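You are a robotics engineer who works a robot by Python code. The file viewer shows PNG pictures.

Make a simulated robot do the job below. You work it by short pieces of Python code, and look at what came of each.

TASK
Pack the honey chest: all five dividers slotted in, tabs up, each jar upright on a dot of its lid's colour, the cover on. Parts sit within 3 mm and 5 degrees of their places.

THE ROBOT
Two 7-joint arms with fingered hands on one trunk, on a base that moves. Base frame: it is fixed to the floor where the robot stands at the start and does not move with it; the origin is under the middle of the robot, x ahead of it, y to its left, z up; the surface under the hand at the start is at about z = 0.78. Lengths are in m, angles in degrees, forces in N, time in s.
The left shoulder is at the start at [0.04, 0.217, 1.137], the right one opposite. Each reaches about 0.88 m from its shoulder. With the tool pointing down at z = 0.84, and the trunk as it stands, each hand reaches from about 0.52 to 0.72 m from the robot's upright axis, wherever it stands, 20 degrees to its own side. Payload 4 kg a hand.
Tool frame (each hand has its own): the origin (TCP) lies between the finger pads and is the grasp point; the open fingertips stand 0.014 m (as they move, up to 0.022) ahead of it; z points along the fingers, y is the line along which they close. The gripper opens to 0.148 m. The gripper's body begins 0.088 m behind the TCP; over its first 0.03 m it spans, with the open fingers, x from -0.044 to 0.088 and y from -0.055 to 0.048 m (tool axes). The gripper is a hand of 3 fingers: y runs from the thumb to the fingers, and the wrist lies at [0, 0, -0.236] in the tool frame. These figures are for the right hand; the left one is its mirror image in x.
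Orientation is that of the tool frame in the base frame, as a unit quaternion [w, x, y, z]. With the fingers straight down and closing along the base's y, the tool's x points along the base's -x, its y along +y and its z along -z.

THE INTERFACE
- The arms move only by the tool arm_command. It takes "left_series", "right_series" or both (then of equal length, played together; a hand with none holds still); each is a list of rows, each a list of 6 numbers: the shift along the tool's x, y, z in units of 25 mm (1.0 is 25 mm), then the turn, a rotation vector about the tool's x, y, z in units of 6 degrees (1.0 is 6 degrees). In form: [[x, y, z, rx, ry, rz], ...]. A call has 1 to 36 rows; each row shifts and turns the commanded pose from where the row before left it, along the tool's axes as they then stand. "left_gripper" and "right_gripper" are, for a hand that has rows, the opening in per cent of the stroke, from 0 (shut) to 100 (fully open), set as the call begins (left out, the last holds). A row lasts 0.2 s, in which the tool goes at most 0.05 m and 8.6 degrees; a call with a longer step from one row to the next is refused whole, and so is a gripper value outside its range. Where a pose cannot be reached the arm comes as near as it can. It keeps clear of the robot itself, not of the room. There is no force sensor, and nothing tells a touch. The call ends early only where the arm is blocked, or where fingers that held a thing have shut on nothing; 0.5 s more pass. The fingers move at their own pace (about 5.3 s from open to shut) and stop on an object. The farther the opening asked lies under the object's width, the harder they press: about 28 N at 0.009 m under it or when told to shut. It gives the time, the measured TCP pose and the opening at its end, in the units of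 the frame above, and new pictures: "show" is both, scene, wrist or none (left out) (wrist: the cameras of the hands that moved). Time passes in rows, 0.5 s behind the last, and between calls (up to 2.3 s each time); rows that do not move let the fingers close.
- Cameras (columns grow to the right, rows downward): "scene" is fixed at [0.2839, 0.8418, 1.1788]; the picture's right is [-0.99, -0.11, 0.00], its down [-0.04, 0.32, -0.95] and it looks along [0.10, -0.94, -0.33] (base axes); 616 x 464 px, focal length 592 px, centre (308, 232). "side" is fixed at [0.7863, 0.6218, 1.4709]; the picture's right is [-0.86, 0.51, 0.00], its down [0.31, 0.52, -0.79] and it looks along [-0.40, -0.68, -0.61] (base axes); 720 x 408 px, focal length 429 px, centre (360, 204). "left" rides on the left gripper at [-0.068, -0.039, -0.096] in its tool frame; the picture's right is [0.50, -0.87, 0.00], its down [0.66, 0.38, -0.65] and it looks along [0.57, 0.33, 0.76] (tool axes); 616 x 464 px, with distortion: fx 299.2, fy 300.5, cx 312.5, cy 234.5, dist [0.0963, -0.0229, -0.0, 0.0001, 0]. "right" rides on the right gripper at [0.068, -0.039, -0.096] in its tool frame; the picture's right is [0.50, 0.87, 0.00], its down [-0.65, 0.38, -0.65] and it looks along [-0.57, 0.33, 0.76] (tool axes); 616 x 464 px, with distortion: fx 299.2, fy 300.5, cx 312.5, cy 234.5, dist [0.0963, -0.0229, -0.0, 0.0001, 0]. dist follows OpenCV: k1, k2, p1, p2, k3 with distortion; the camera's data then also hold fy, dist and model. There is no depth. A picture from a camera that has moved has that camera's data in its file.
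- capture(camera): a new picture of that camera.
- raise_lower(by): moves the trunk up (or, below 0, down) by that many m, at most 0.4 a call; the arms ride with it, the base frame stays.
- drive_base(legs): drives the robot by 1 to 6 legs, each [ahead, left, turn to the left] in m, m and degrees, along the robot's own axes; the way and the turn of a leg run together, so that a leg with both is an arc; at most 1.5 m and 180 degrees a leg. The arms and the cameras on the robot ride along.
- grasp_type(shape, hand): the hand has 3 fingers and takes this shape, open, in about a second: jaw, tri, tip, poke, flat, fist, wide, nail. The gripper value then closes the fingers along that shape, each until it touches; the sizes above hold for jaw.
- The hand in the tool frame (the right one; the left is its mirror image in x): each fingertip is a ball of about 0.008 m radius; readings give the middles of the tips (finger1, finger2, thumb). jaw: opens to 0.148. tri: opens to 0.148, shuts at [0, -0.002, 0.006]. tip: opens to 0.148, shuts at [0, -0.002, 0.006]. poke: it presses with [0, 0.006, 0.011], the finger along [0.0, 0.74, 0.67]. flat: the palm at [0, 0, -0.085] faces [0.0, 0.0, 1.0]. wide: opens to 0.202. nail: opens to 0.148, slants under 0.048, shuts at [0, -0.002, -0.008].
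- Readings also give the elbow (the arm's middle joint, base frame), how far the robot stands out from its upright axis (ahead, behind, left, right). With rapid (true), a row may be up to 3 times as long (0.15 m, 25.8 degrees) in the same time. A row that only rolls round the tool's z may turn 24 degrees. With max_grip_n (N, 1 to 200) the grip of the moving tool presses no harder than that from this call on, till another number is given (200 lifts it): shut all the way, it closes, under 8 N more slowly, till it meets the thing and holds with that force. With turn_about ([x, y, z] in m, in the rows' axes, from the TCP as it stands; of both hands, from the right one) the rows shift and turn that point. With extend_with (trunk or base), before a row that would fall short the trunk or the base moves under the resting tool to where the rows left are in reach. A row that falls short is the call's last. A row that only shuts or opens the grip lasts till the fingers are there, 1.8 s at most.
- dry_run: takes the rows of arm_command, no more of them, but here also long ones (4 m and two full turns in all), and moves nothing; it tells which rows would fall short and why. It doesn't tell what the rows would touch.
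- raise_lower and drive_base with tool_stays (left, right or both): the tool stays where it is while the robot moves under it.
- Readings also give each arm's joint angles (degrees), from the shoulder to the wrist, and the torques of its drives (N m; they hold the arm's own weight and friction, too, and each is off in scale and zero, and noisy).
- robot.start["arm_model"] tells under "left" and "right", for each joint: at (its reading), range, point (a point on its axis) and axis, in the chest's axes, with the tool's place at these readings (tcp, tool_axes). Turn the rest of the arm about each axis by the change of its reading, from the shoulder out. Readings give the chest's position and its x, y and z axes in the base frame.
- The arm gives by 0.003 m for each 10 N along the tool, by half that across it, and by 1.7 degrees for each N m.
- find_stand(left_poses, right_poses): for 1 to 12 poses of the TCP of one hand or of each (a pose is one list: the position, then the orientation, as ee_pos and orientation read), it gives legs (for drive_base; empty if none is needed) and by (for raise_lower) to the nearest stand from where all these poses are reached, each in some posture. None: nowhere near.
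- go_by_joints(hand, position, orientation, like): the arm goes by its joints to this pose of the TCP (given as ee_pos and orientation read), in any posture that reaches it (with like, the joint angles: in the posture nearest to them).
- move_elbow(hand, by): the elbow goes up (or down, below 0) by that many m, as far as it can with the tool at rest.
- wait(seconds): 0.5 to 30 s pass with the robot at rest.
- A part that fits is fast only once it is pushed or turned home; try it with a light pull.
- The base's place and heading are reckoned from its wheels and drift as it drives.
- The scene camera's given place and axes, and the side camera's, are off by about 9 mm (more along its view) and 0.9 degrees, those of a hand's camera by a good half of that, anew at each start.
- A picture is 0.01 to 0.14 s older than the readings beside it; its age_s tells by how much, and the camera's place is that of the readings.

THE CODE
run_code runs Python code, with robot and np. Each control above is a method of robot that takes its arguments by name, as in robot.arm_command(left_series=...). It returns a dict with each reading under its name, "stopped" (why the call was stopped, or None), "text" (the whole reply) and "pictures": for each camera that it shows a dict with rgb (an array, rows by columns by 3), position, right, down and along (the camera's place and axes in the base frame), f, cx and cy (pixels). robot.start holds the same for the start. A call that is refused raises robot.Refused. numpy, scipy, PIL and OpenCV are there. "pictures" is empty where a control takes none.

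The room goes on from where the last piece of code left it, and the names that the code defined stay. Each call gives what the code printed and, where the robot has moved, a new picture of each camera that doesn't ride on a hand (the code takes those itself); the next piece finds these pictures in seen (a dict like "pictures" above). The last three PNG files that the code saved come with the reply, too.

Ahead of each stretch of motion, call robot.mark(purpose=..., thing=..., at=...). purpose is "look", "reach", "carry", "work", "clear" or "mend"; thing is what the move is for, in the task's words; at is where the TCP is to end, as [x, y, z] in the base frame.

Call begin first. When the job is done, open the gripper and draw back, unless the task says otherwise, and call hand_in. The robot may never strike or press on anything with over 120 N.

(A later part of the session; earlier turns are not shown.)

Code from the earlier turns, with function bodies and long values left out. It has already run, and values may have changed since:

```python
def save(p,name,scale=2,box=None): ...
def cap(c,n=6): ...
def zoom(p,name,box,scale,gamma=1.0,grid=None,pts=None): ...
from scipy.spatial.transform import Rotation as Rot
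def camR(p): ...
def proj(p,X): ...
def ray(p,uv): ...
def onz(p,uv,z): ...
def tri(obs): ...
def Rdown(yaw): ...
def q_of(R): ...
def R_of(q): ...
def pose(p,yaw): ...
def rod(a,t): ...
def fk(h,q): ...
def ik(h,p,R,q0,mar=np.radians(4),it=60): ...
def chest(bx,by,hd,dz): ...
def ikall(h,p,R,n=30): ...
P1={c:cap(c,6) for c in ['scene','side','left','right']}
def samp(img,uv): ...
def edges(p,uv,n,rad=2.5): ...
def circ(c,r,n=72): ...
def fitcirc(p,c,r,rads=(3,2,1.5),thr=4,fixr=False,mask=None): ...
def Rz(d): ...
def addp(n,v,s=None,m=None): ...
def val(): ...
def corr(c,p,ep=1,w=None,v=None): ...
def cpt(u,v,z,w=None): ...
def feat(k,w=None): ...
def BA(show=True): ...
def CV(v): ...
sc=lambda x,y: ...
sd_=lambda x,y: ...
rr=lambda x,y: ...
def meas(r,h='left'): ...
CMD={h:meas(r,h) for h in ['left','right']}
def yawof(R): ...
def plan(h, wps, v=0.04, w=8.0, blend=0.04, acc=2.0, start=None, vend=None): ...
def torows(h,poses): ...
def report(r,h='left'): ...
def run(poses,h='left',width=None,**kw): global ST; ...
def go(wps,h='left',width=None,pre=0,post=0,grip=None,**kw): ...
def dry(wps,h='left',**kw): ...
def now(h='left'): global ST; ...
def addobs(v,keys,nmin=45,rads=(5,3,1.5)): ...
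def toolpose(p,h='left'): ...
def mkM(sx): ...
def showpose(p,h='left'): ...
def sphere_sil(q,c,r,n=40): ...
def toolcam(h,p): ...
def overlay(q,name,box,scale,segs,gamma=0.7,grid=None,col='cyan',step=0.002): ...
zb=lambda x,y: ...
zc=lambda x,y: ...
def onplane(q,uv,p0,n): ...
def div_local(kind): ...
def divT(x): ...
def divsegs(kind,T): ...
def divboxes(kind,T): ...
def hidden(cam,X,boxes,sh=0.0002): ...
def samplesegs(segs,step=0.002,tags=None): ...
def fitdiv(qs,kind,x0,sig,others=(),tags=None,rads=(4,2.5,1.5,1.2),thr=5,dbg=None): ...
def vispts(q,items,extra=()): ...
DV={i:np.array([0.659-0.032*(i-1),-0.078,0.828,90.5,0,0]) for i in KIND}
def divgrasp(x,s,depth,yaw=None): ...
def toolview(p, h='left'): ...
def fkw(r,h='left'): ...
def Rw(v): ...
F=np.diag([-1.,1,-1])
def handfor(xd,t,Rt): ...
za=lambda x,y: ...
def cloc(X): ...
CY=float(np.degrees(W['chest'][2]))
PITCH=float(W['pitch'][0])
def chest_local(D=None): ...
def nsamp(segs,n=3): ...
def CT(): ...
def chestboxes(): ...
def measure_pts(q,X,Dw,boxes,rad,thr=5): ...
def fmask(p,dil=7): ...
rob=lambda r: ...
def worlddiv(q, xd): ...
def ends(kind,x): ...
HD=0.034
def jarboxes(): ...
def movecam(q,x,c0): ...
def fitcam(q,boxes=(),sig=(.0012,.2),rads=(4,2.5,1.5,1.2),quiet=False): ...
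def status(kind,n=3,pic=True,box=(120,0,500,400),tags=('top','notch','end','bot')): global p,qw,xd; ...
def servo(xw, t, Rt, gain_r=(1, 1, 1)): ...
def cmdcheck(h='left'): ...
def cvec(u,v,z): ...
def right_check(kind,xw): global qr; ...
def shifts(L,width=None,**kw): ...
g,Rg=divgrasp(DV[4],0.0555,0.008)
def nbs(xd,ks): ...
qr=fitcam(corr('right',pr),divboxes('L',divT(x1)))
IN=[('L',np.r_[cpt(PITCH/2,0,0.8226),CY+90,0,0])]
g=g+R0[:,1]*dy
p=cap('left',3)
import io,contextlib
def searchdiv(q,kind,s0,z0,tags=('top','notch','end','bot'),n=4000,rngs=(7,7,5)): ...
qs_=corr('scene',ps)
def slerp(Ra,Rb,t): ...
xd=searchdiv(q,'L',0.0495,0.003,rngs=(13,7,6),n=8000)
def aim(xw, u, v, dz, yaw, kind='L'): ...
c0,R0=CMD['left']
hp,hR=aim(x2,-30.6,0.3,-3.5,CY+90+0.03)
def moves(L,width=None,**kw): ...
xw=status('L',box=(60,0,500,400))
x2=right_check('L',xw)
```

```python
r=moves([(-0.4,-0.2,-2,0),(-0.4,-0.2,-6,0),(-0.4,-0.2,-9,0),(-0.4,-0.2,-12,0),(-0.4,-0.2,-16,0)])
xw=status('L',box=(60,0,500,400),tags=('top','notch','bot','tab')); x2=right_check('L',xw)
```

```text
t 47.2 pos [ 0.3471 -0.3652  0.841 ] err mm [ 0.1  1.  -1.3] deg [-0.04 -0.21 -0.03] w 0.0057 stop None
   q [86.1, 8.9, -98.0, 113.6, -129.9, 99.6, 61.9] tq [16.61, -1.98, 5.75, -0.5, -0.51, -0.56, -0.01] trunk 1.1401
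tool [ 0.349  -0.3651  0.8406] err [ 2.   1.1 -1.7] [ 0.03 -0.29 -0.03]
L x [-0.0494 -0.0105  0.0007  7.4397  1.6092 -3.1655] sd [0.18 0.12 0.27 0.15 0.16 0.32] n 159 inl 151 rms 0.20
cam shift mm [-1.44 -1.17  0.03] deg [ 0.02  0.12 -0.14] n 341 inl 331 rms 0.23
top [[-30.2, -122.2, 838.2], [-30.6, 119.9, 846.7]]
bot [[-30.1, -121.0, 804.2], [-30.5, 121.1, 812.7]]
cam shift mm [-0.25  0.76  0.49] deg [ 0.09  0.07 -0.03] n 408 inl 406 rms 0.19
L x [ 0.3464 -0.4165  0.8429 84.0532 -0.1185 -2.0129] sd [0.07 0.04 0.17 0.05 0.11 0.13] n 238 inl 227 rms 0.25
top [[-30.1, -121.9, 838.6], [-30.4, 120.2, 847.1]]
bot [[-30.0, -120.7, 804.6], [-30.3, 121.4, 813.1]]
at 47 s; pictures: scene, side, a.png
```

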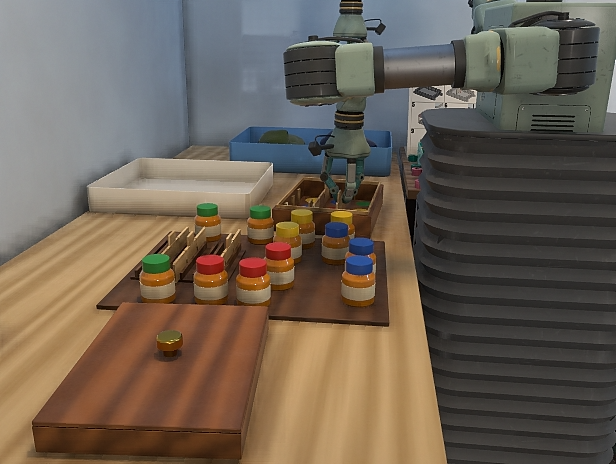

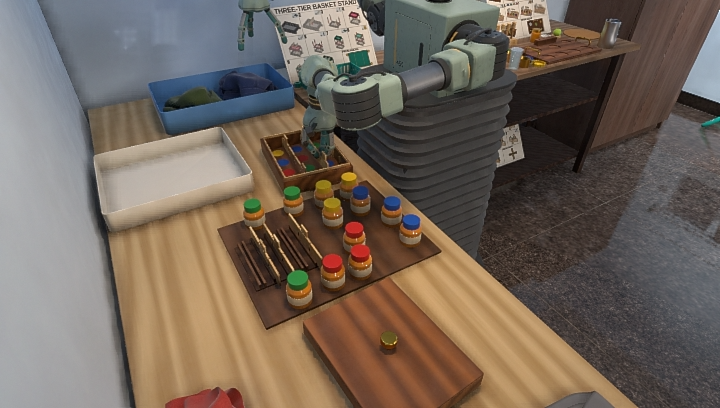

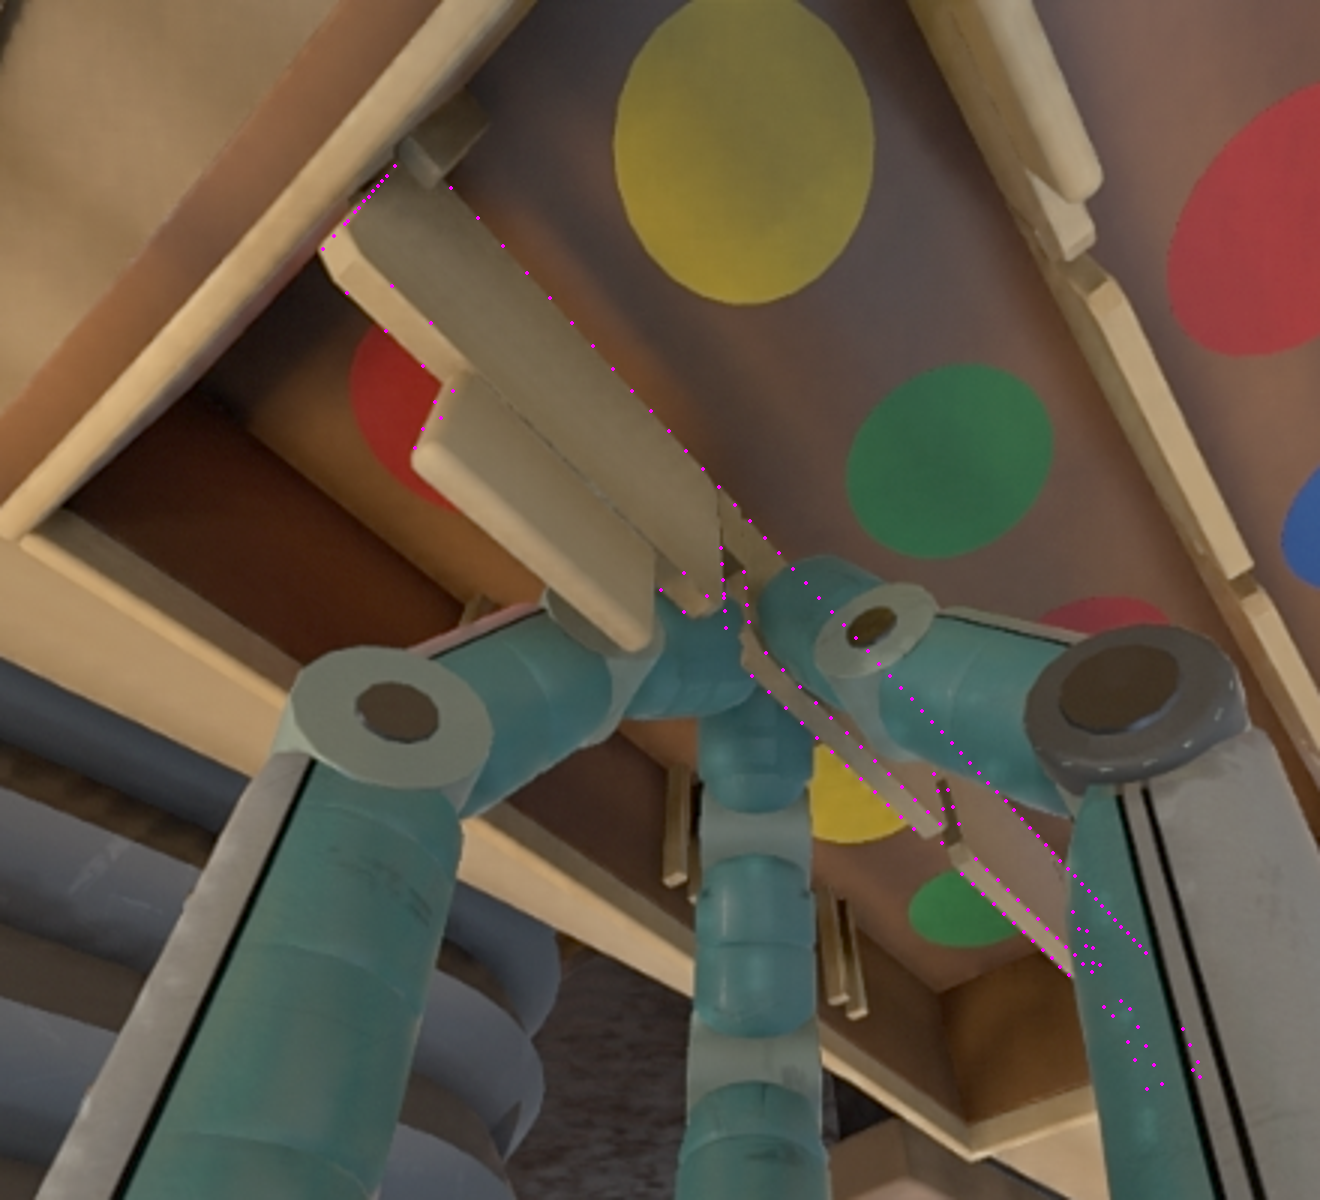

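```python
robot.mark(purpose='work',thing='second long divider',at=(CMD['left'][0]+cvec(0,0,-23.5)).tolist())
r=moves([(0,0,-3,0),(0,0,-8,0),(0,0,-13,0),(0,0,-17,0),(0,0,-21,0),(0,0,-23.5,0)])
xd[5]=-1.5; xd[2]+=0.0012
xw=status('L',box=(60,0,500,400),tags=('top','notch','bot','tab'))
assert xw[2]<0.8255
c0,R0=CMD['left']
robot.mark(purpose='clear',thing='second long divider',at=(c0+[0,0,0.06]).tolist())
r=run([(c0+[0,0,0.001],R0),(c0+[0,0,0.002],R0)],width=0.021)
IN.append(('L',np.r_[cpt(-PITCH/2,0,0.8226),CY+90,0,0]))
def over_tab(i,name):
    global r,xd,g,Rg
    c0,R0=CMD['left']; DV[i][3]=90.35
    g,Rg=divgrasp(DV[i],0,-0.018+0.0085)
    robot.mark(purpose='reach',thing=name,at=g.tolist())
    r=go([(np.r_[c0[:2],0.9],R0,0.02),(np.r_[g[:2],0.905],Rg,0.04),(g+[0,0,0.024],Rg,0.016)],blend=[0.03,0.022],width=0.021)
    p=cap('left',3); showpose(p); q=toolview(p)
    xd=np.array([0,-0.0033,-0.0395,0,0,0]); x,R=toolpose(p); xd[:3]=F@R.T@(DV[i][:3]-x)
    xd=fitdiv([q],'S',xd,[.002,.002,.0007,.5,.5,.2],tags=('top','end'),rads=(5,3,1.5,1.2))
    zoom(q,'b.png',(60,0,500,400),2.8,0.7,None,vispts(q,[('S',xd)]))
over_tab(2,'first short divider')
```

```text
t 48.7 pos [ 0.3473 -0.3671  0.8195] err mm [ 0.3 -0.9  0.7] deg [-0.04 -0.21 -0.03] w 0.0054 stop None
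   q [83.8, 8.8, -99.8, 112.7, -132.0, 98.0, 62.2] tq [14.78, -1.1, 4.85, -0.09, -0.52, -0.4, 0.0] trunk 1.1401
tool [ 0.3483 -0.3656  0.8186] err [ 1.3  0.7 -0.2] [-0.06 -0.35 -0.13]
L x [-0.0491 -0.0105  0.0026  7.4977  1.7272 -0.9993] sd [0.17 0.11 0.27 0.15 0.15 0.33] n 162 inl 155 rms 0.22
cam shift mm [-0.64 -0.89 -0.07] deg [ 0.08  0.15 -0.06] n 353 inl 339 rms 0.27
top [[-30.2, -122.0, 822.7], [-30.4, 120.2, 821.9]]
bot [[-30.1, -122.1, 788.7], [-30.3, 120.1, 787.9]]
t 49.6 pos [ 0.3472 -0.3671  0.82  ] err mm [ 0.2 -0.9 -0.8] deg [-0.04 -0.21 -0.1 ] w 0.0196 stop None
   q [83.9, 8.8, -99.7, 112.8, -132.0, 98.0, 62.3] tq [17.2, -0.76, 5.49, -0.29, -0.25, 0.08, 0.03] trunk 1.1401
t 53.6 pos [ 0.6231 -0.076   0.867 ] err mm [-0.7  1.3 -0.5] deg [-0.32 -0.49 -0.03] w 0.0212 stop None
   q [90.8, 26.7, -100.6, 54.1, -113.1, 97.5, -2.2] tq [21.12, -1.28, 4.66, -1.79, -0.34, -0.05, 0.02] trunk 1.1399
tool [ 0.6228 -0.076   0.8666] err [-1.   1.3 -0.9] [-0.24 -0.6  -0.03]
S x [ 0.0002 -0.0029 -0.039   0.1811  0.0576 -0.0237] sd [1.1  0.18 0.62 0.06 0.46 0.19] n 108 inl 107 rms 0.15
at 54 s; pictures: scene, side, a.png, b.png
```

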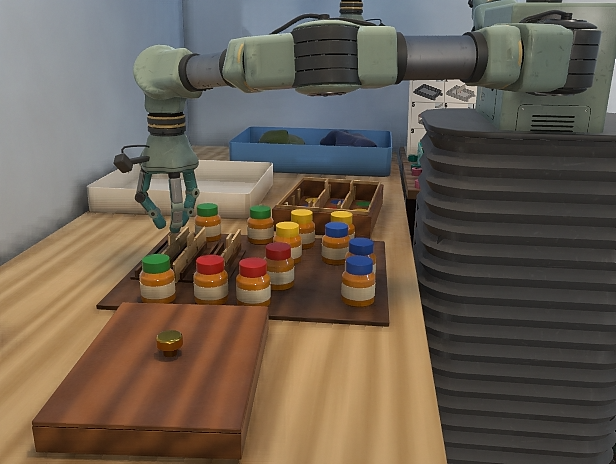

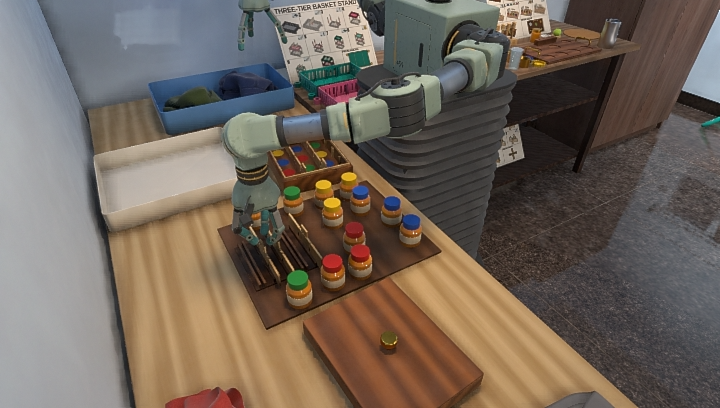

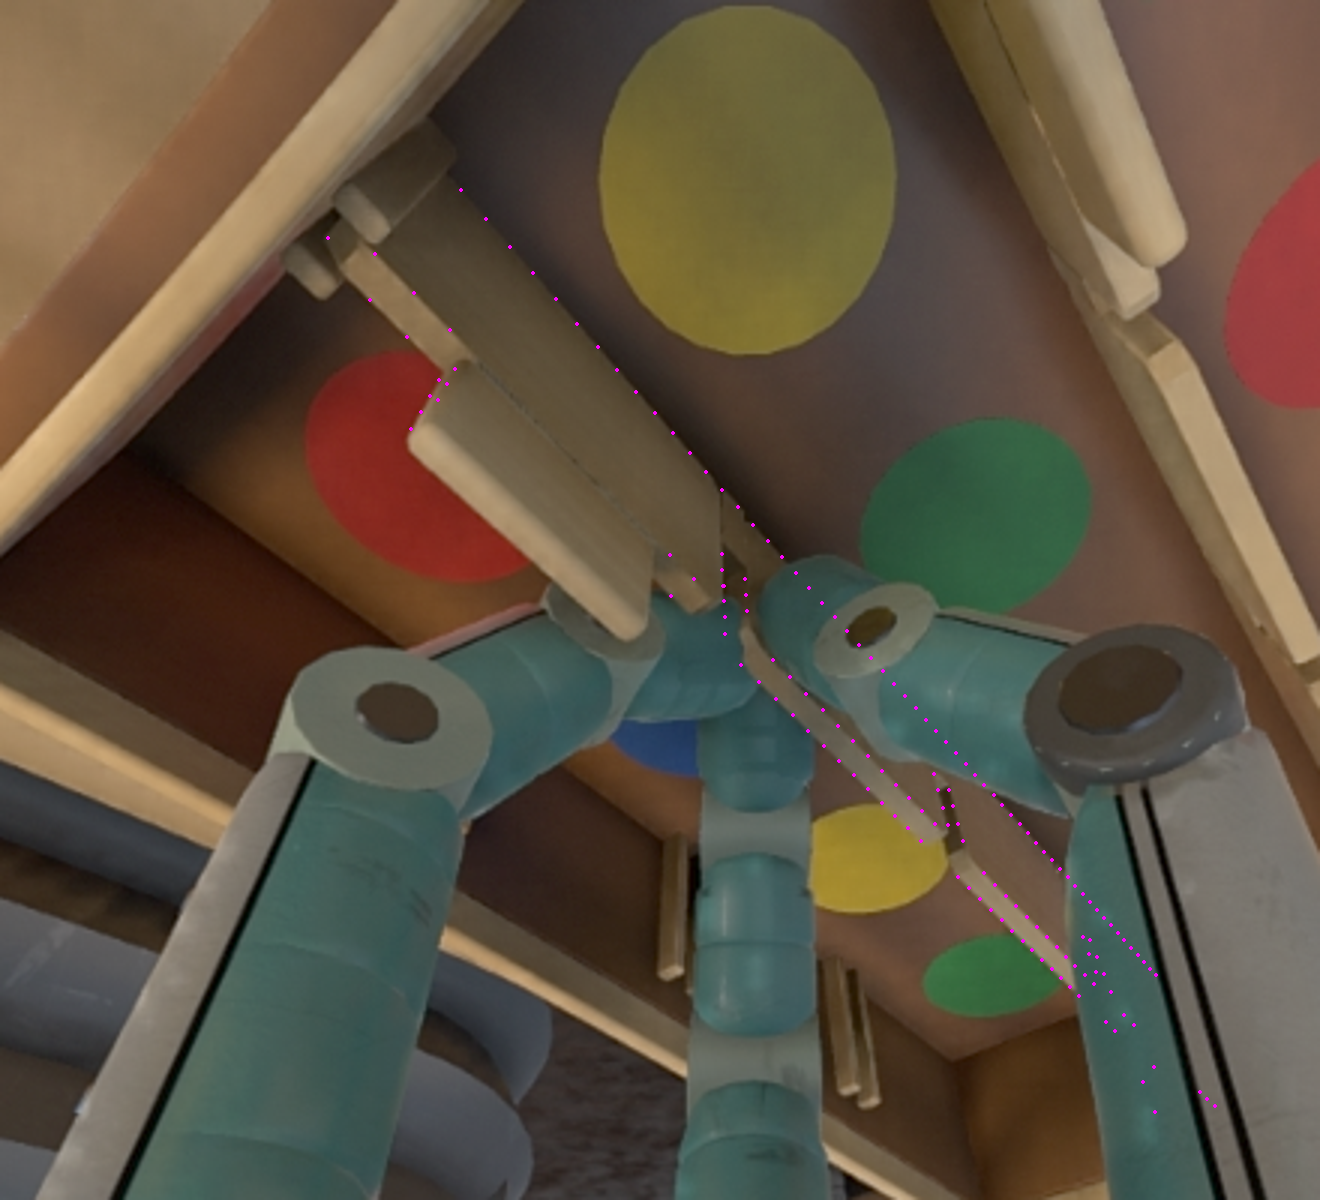

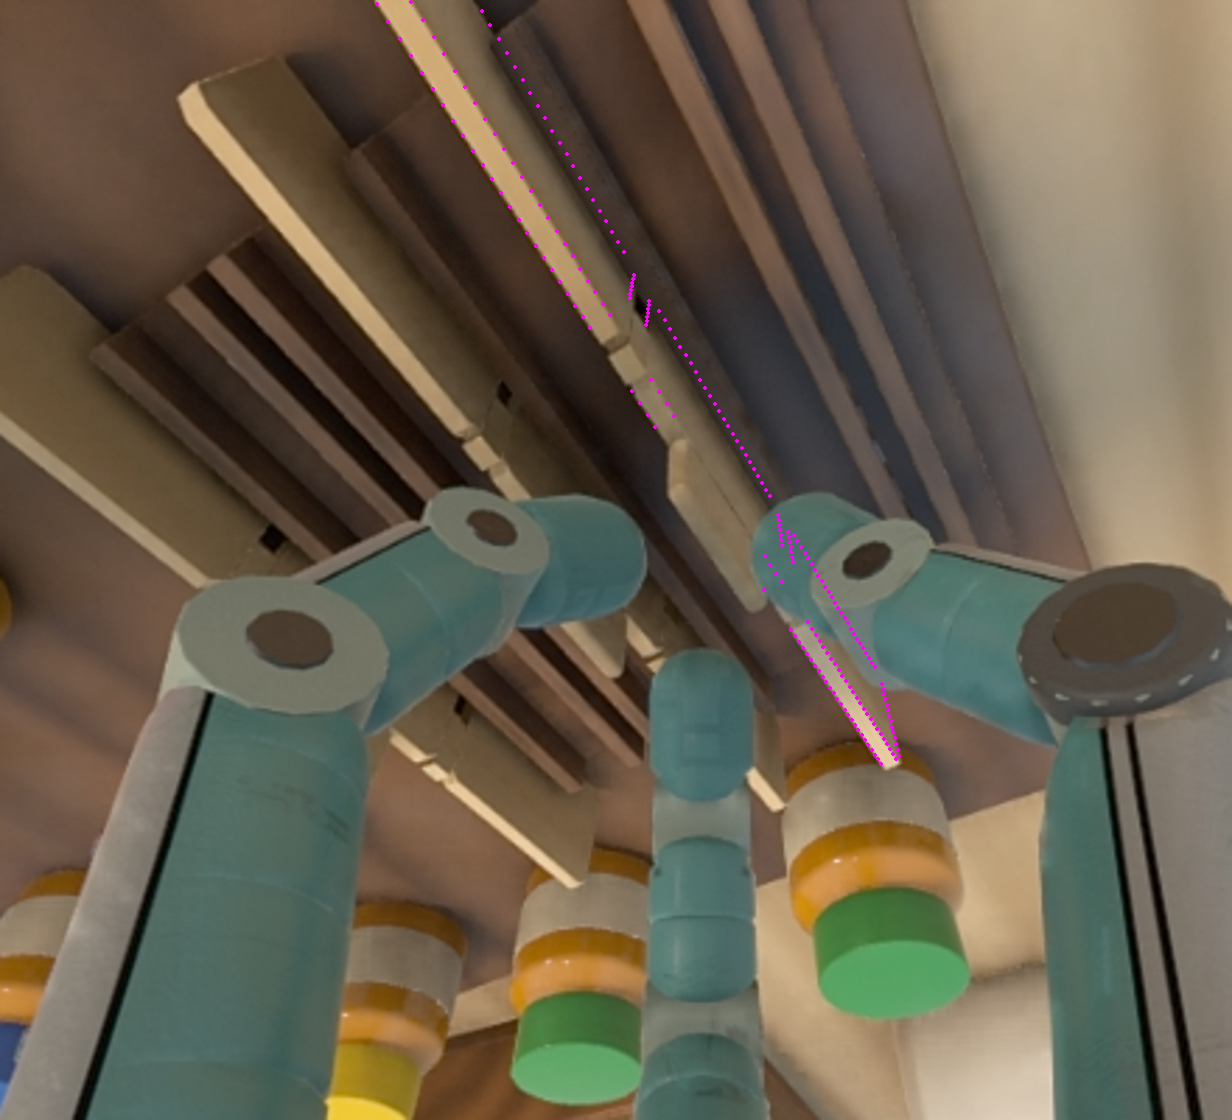

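```python
def take_tab(name,vt,grip=10):
    global r,xd,p
    c0,R0=CMD['left']; g=c0+R0[:,1]*(xd[1]+0.0031)-R0[:,0]*np.clip(xd[0],-.002,.002)*0.7+[0,0,xd[2]+0.0155]
    r=go([(g+[0,0,0.014],R0,0.01),(g,R0,0.01)],blend=0.005)
    r=run([(g,R0)]*2,width=0,max_grip_n=grip); print(r['left_fingertips'])
    robot.mark(purpose='carry',thing=name,at=cpt(0,vt+0.003,0.838).tolist())
    r=go([(g+[0,0,0.04],R0,0.015),(g+[-0.006,-0.008,0.085],R0,0.025)],blend=0.015); print(r['left_fingertips'])
    p=cap('left',3); q=toolview(p); xd=searchdiv(q,'S',0.0,-0.0155,rngs=(8,8,5))
    zoom(q,'a.png',(120,0,460,360),3,0.7,None,vispts(q,[('S',xd)]))
take_tab('first short divider',-PITCH)
```

```text
t 54.9 pos [ 0.6234 -0.0772  0.8458] err mm [-0.1 -0.1  1.8] deg [-0.32 -0.49 -0.03] w 0.0212 stop None
   q [88.5, 26.2, -100.3, 53.0, -113.2, 95.3, -1.7] tq [21.21, -0.55, 4.17, -1.27, -0.4, -0.1, 0.09] trunk 1.1399
t 56.4 pos [ 0.6233 -0.0771  0.8456] err mm [-0.2  0.   1.6] deg [-0.32 -0.49 -0.03] w 0.0045 stop None
   q [88.5, 26.2, -100.3, 53.1, -113.3, 95.3, -1.6] tq [22.09, -1.08, 4.51, -2.07, -0.25, -0.01, 0.01] trunk 1.1399
[[-0.0052, 0.0036, 0.0055], [0.0057, 0.0038, 0.0053], [-0.0001, -0.011, 0.0065]]
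t 58.3 pos [ 0.6154 -0.0846  0.929 ] err mm [-2.1  0.5  0. ] deg [-0.32 -0.65 -0.03] w 0.0044 stop None
   q [97.5, 27.6, -101.7, 58.4, -112.5, 103.4, -2.0] tq [21.81, -1.05, 4.52, -2.37, -0.23, 0.11, 0.05] trunk 1.1399
[[-0.0052, 0.0036, 0.0055], [0.0057, 0.0038, 0.0053], [-0.0001, -0.011, 0.0065]]
S x [-0.0016 -0.0025 -0.0181  0.9097  2.2859  1.2067] sd [0.3  0.31 0.94 0.13 0.17 0.41] n 170 inl 163 rms 0.20
at 58 s; pictures: scene, side, a.png
```

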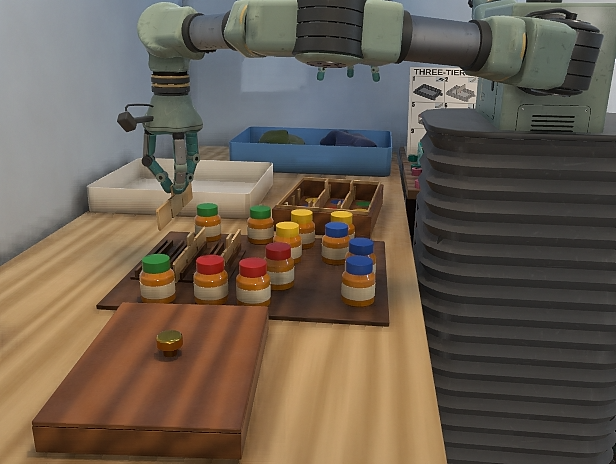

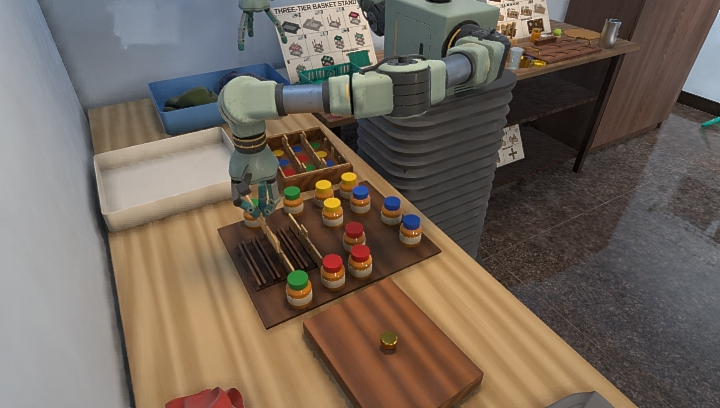

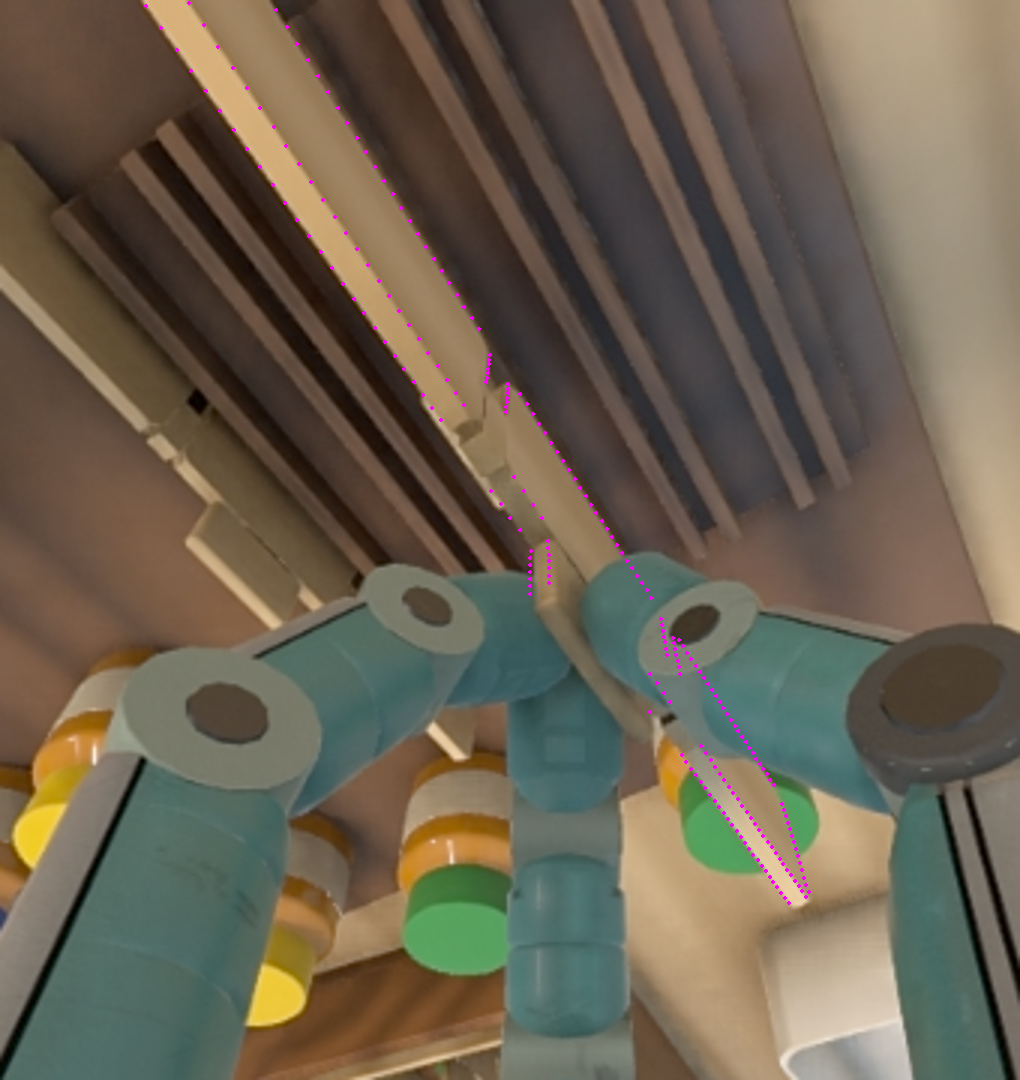

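```python
def inboxes(): return sum([divboxes(k,divT(x)) for k,x in IN],[])
QS=corr('scene',P1['scene'])
def multi(kind,pic=True):
    global xd,p,qw,qr,qs_
    p=cap('left',3); showpose(p)
    with contextlib.redirect_stdout(io.StringIO()):
        xd=fitdiv([toolview(p)],kind,xd,[.001,.002,.0004,1,2,.5],tags=('top','notch','end','bot'),rads=(4,2.5,1.5,1.2))
    qw=corr('left',p); qw=fitcam(qw,divboxes(kind,divT(worlddiv(qw,xd)))); xw=worlddiv(qw,xd)
    qr=fitcam(corr('right',cap('right',3)),divboxes(kind,divT(xw)),quiet=True)
    x2=fitdiv([qw,qr],kind,xw,[.002,.002,.002,1,2,1.5],chestboxes()+inboxes(),tags=('top','notch','end','bot'),rads=(2.5,1.5,1.2)); ends(kind,x2)
    qt=toolview(p); R=camR(qt)@camR(qw).T; t,Rd=divT(x2); e=Rot.from_matrix(R@Rd).as_euler('ZYX',degrees=True); xd=np.r_[qt['position']+R@(t-qw['position']),e[0],e[2],e[1]]; print('in hand',xd)
    if pic:
        zoom(qw,'a.png',(100,0,480,360),3,0.7,None,vispts(qw,[(kind,x2)],chestboxes()+inboxes())[::2])
        zoom(qr,'b.png',(400,130,580,300),6,0.7,None,vispts(qr,[(kind,x2)],chestboxes()+inboxes())[::2])
    return x2
def carry_short(vt):
    global r
    hp,hR=handfor(xd,cpt(0,vt,0.846+HD),Rz(CY)); print(hp,hR[:,2])
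    wps=[(np.r_[hp[:2],0.932],hR),(hp,hR,0.014)]
    r=go(wps,blend=0.025)
    return multi('S')
xd[5]*=0.5; xd[2]=-0.0175
x2=carry_short(-PITCH)
```

```text
[ 0.3719 -0.4765  0.8974] [ 0.0063 -0.0408 -0.9991]
t 62.0 pos [ 0.3704 -0.4765  0.8971] err mm [-1.5  0.  -0.3] deg [-0.24 -0.4   0.17] w 0.0044 stop None
   q [96.5, -7.0, -98.6, 92.3, -113.1, 92.9, -25.7] tq [17.13, 0.27, 5.38, -1.85, -0.41, -0.19, -0.02] trunk 1.1419
tool [ 0.3703 -0.4755  0.8966] err [-1.6  1.  -0.8] [-0.38 -0.52  0.05]
cam shift mm [-0.46 -0.25 -0.04] deg [0.02 0.01 0.11] n 433 inl 433 rms 0.19
S x [ 0.3687 -0.4795  0.881  -5.9707  0.469  -0.6415] sd [0.15 0.09 0.26 0.08 0.09 0.27] n 278 inl 268 rms 0.24
top [[-92.0, -61.3, 880.0], [89.2, -61.1, 882.0]]
bot [[-91.6, -61.0, 846.0], [89.6, -60.9, 848.0]]
in hand [-0.001  -0.0032 -0.0158  0.8024  3.0585  0.5077]
at 62 s; pictures: scene, side, a.png, b.png
```

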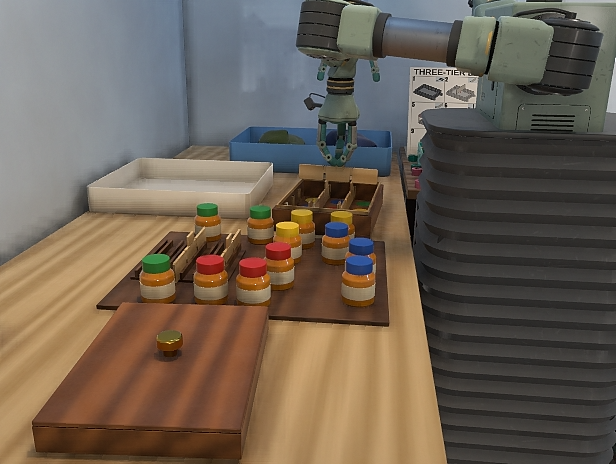

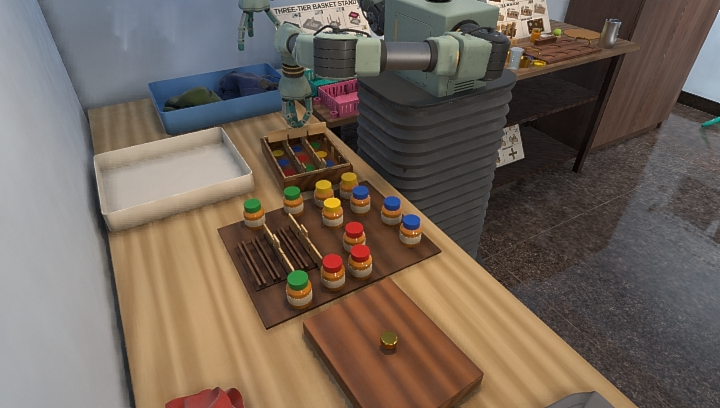

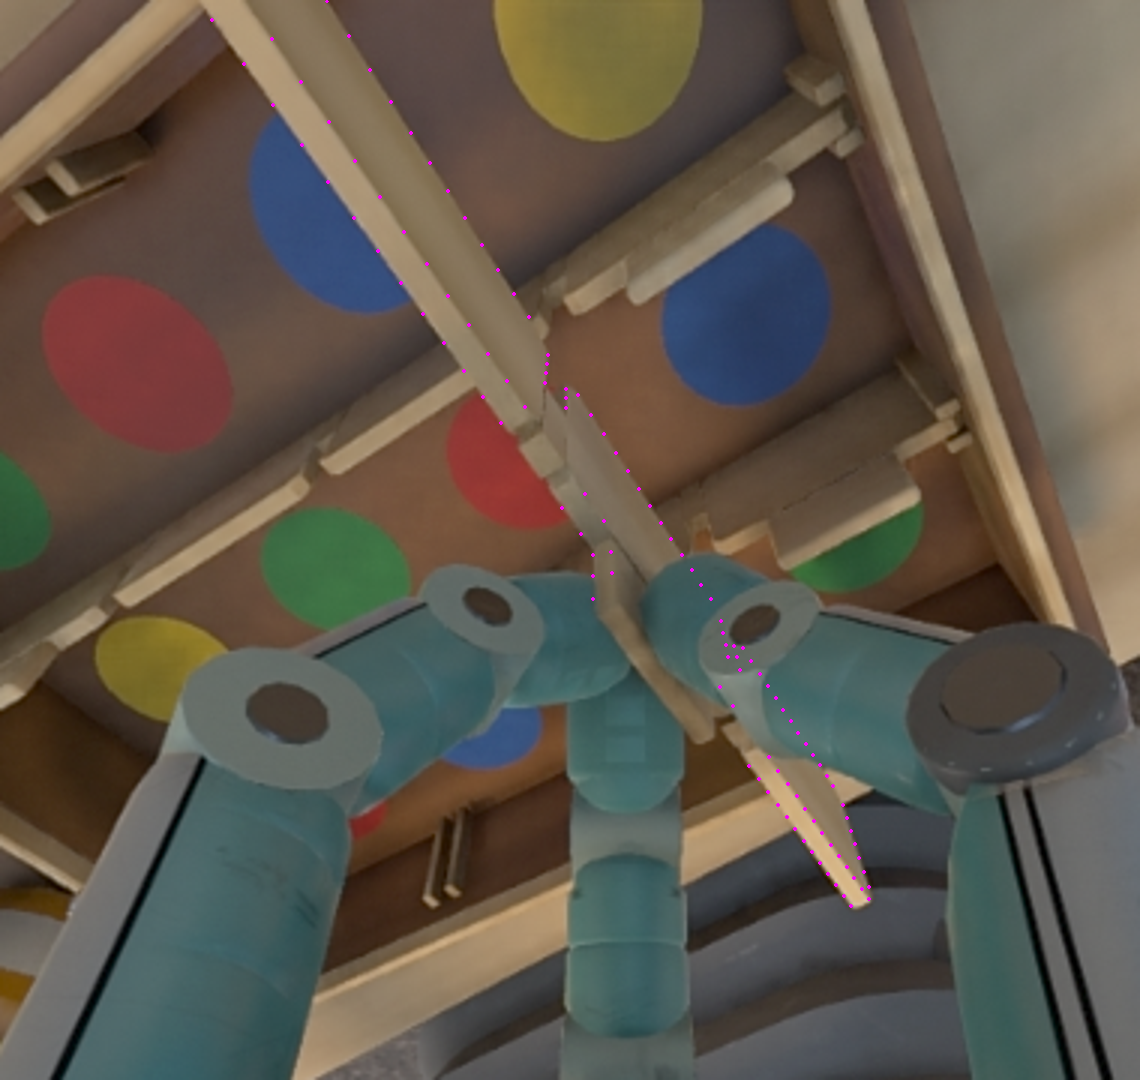

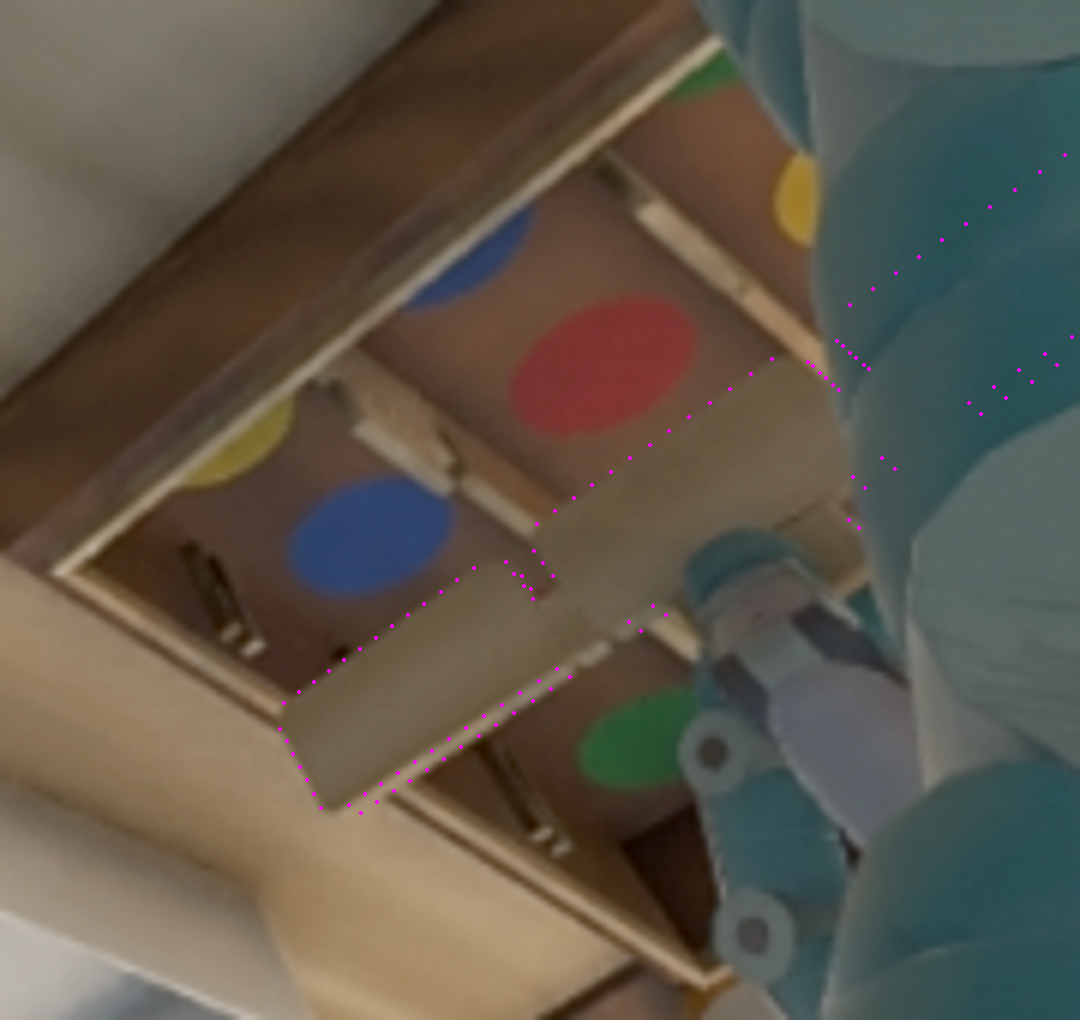

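```python
def lower_to(x2,vt,zb,u=0.0):
    global r
    dz=(zb-(x2[2]-HD))*1e3; hp,hR=aim(x2,u,vt*1e3,dz,CY); n=max(2,int(np.ceil(abs(dz)/6)))
    r=run([(hp-[0,0,dz*1e-3*0.88],hR)]+[(hp-[0,0,dz*1e-3*0.88*(1-(k+1)/n)],hR) for k in range(n)])
    return multi('S')
x2=lower_to(x2,-PITCH,0.828)
```

```text
t 63.4 pos [ 0.3735 -0.4766  0.8777] err mm [ 0.6  0.1 -0.7] deg [-0.24 -0.4   0.22] w 0.0044 stop None
   q [94.5, -7.3, -100.1, 91.5, -114.3, 91.3, -25.3] tq [17.29, -0.41, 5.33, -1.66, -0.45, -0.2, 0.08] trunk 1.1419
tool [ 0.3725 -0.4779  0.8778] err [-0.4 -1.2 -0.6] [-0.51 -0.45  0.35]
cam shift mm [-0.24  2.29 -0.92] deg [ 0.15 -0.03 -0.1 ] n 419 inl 411 rms 0.23
S x [ 0.3711 -0.4795  0.8614 -5.888   0.5333 -0.085 ] sd [0.12 0.07 0.18 0.06 0.09 0.18] n 314 inl 294 rms 0.25
top [[-89.6, -61.1, 861.3], [91.5, -60.7, 861.6]]
bot [[-89.6, -60.8, 827.3], [91.6, -60.4, 827.6]]
in hand [-0.001  -0.0033 -0.0156  0.8721  3.1303  1.0305]
at 63 s; pictures: scene, side, a.png, b.png
```

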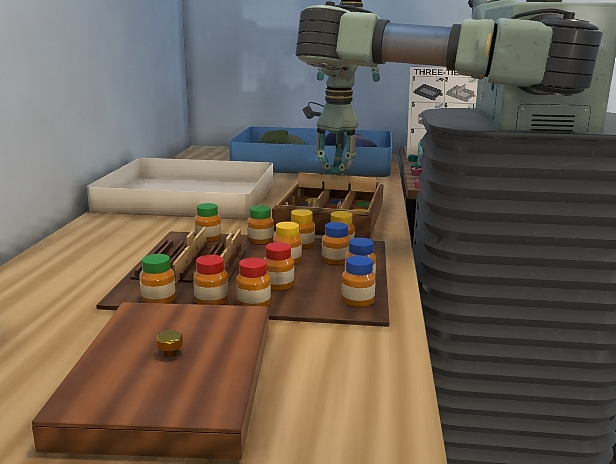

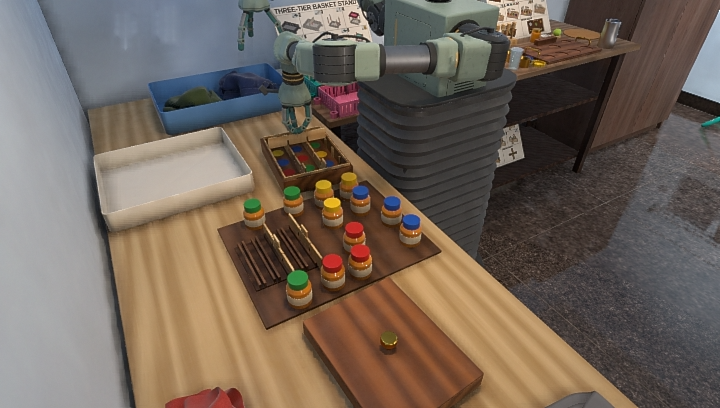

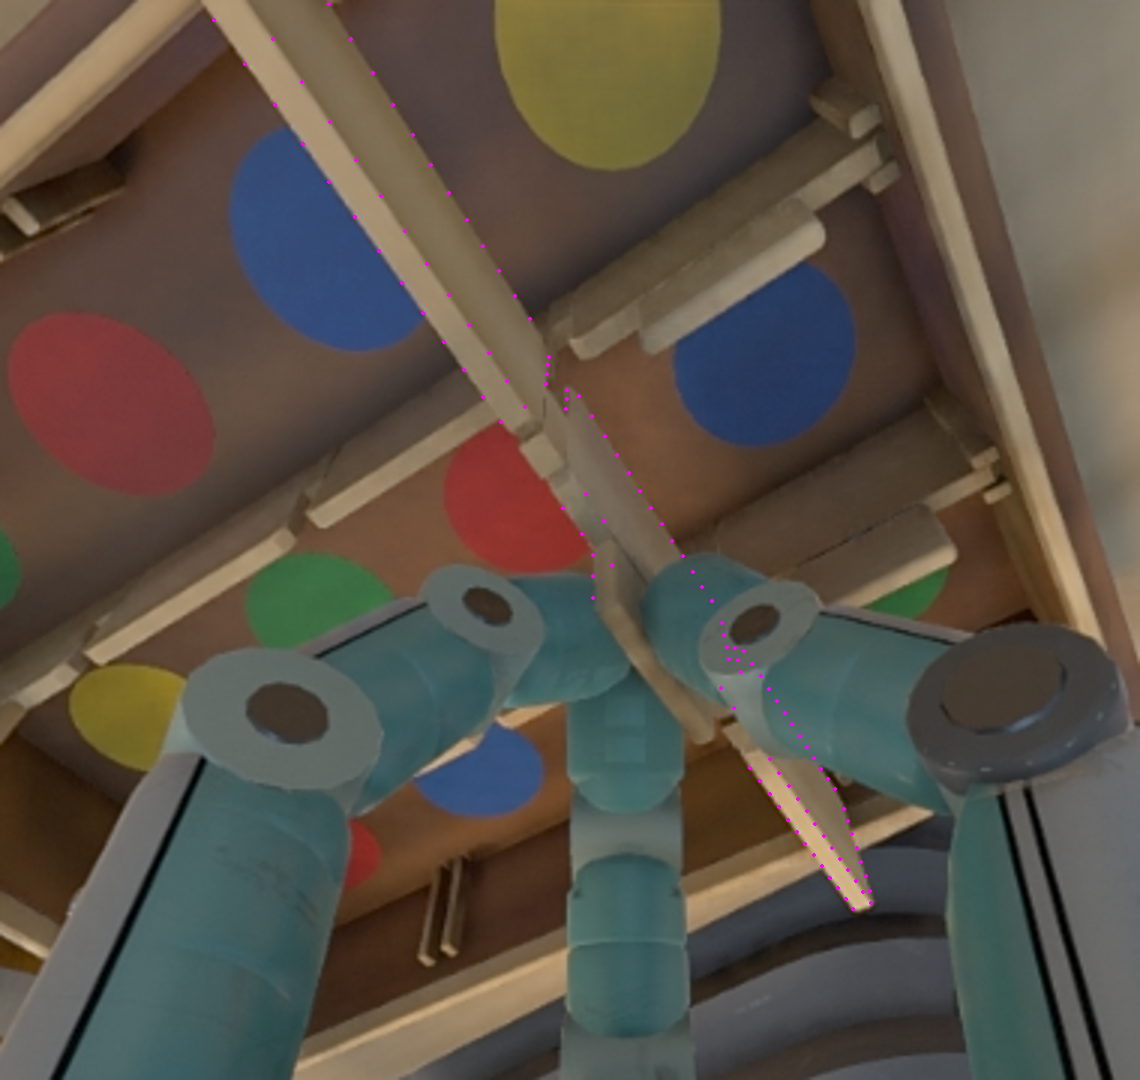

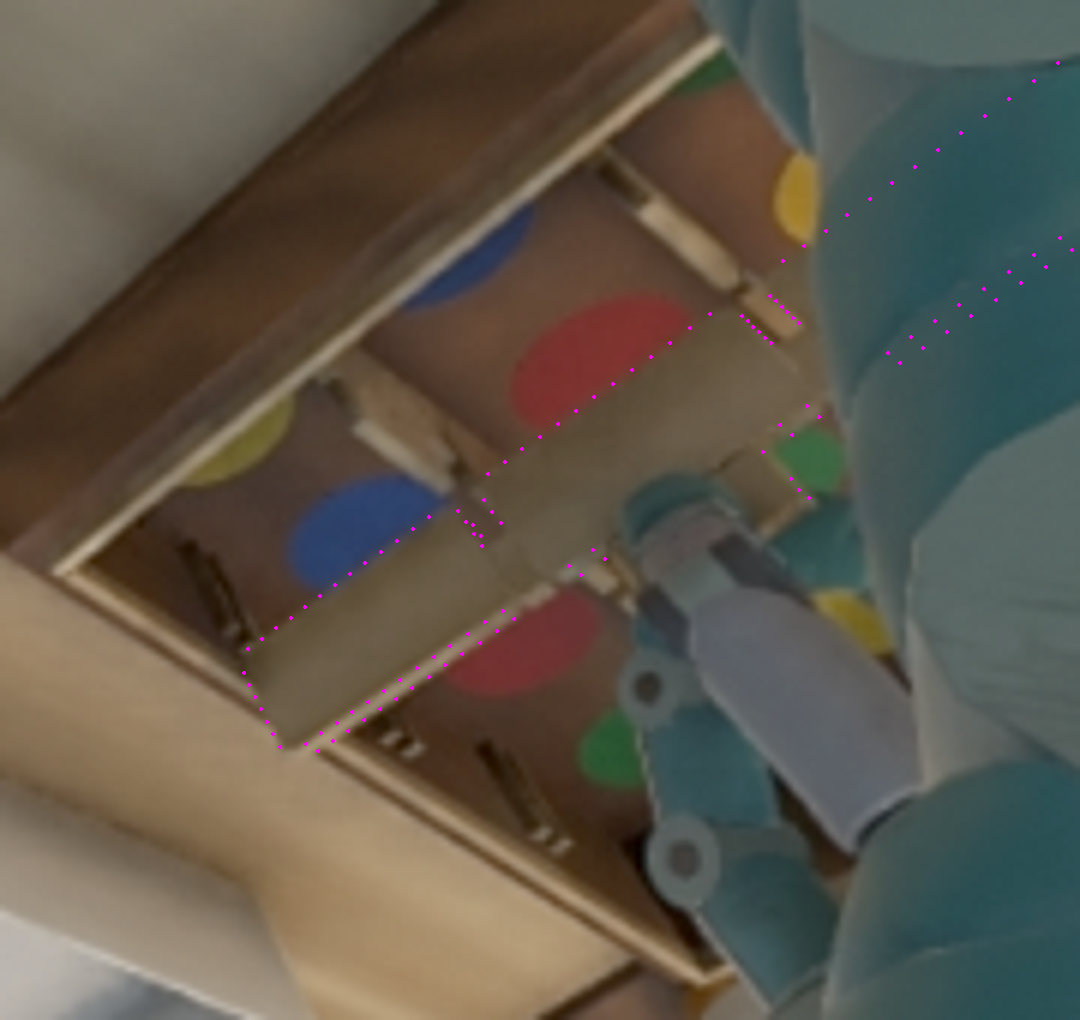

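```python
r=moves([(-0.7,-0.4,-1.5,-0.1),(-0.8,-0.4,-4.5,-0.1),(-0.8,-0.4,-7.5,-0.1),(-0.8,-0.4,-11,-0.1)])
x2=multi('S')
```

```text
t 64.8 pos [ 0.3717 -0.4767  0.8671] err mm [-0.3  0.3 -0.3] deg [-0.36 -0.52 -0.13] w 0.0044 stop None
   q [93.5, -7.4, -100.9, 91.5, -115.0, 90.5, -25.2] tq [17.44, 0.87, 5.87, -0.96, -0.33, -0.07, 0.02] trunk 1.1419
tool [ 0.3712 -0.4765  0.8668] err [-0.8  0.5 -0.7] [-0.3  -0.46 -0.1 ]
cam shift mm [ 0.17  0.91 -0.44] deg [-0.06  0.03 -0.04] n 395 inl 388 rms 0.23
S x [ 0.3702 -0.4796  0.8509 -6.2644  0.3062 -0.4595] sd [0.14 0.06 0.16 0.05 0.09 0.17] n 308 inl 286 rms 0.23
top [[-90.5, -60.7, 850.1], [90.7, -61.5, 851.6]]
bot [[-90.2, -60.5, 816.1], [91.0, -61.3, 817.6]]
in hand [-0.001  -0.0033 -0.0156  0.9659  2.9056  0.6071]
at 65 s; pictures: scene, side, a.png, b.png
```

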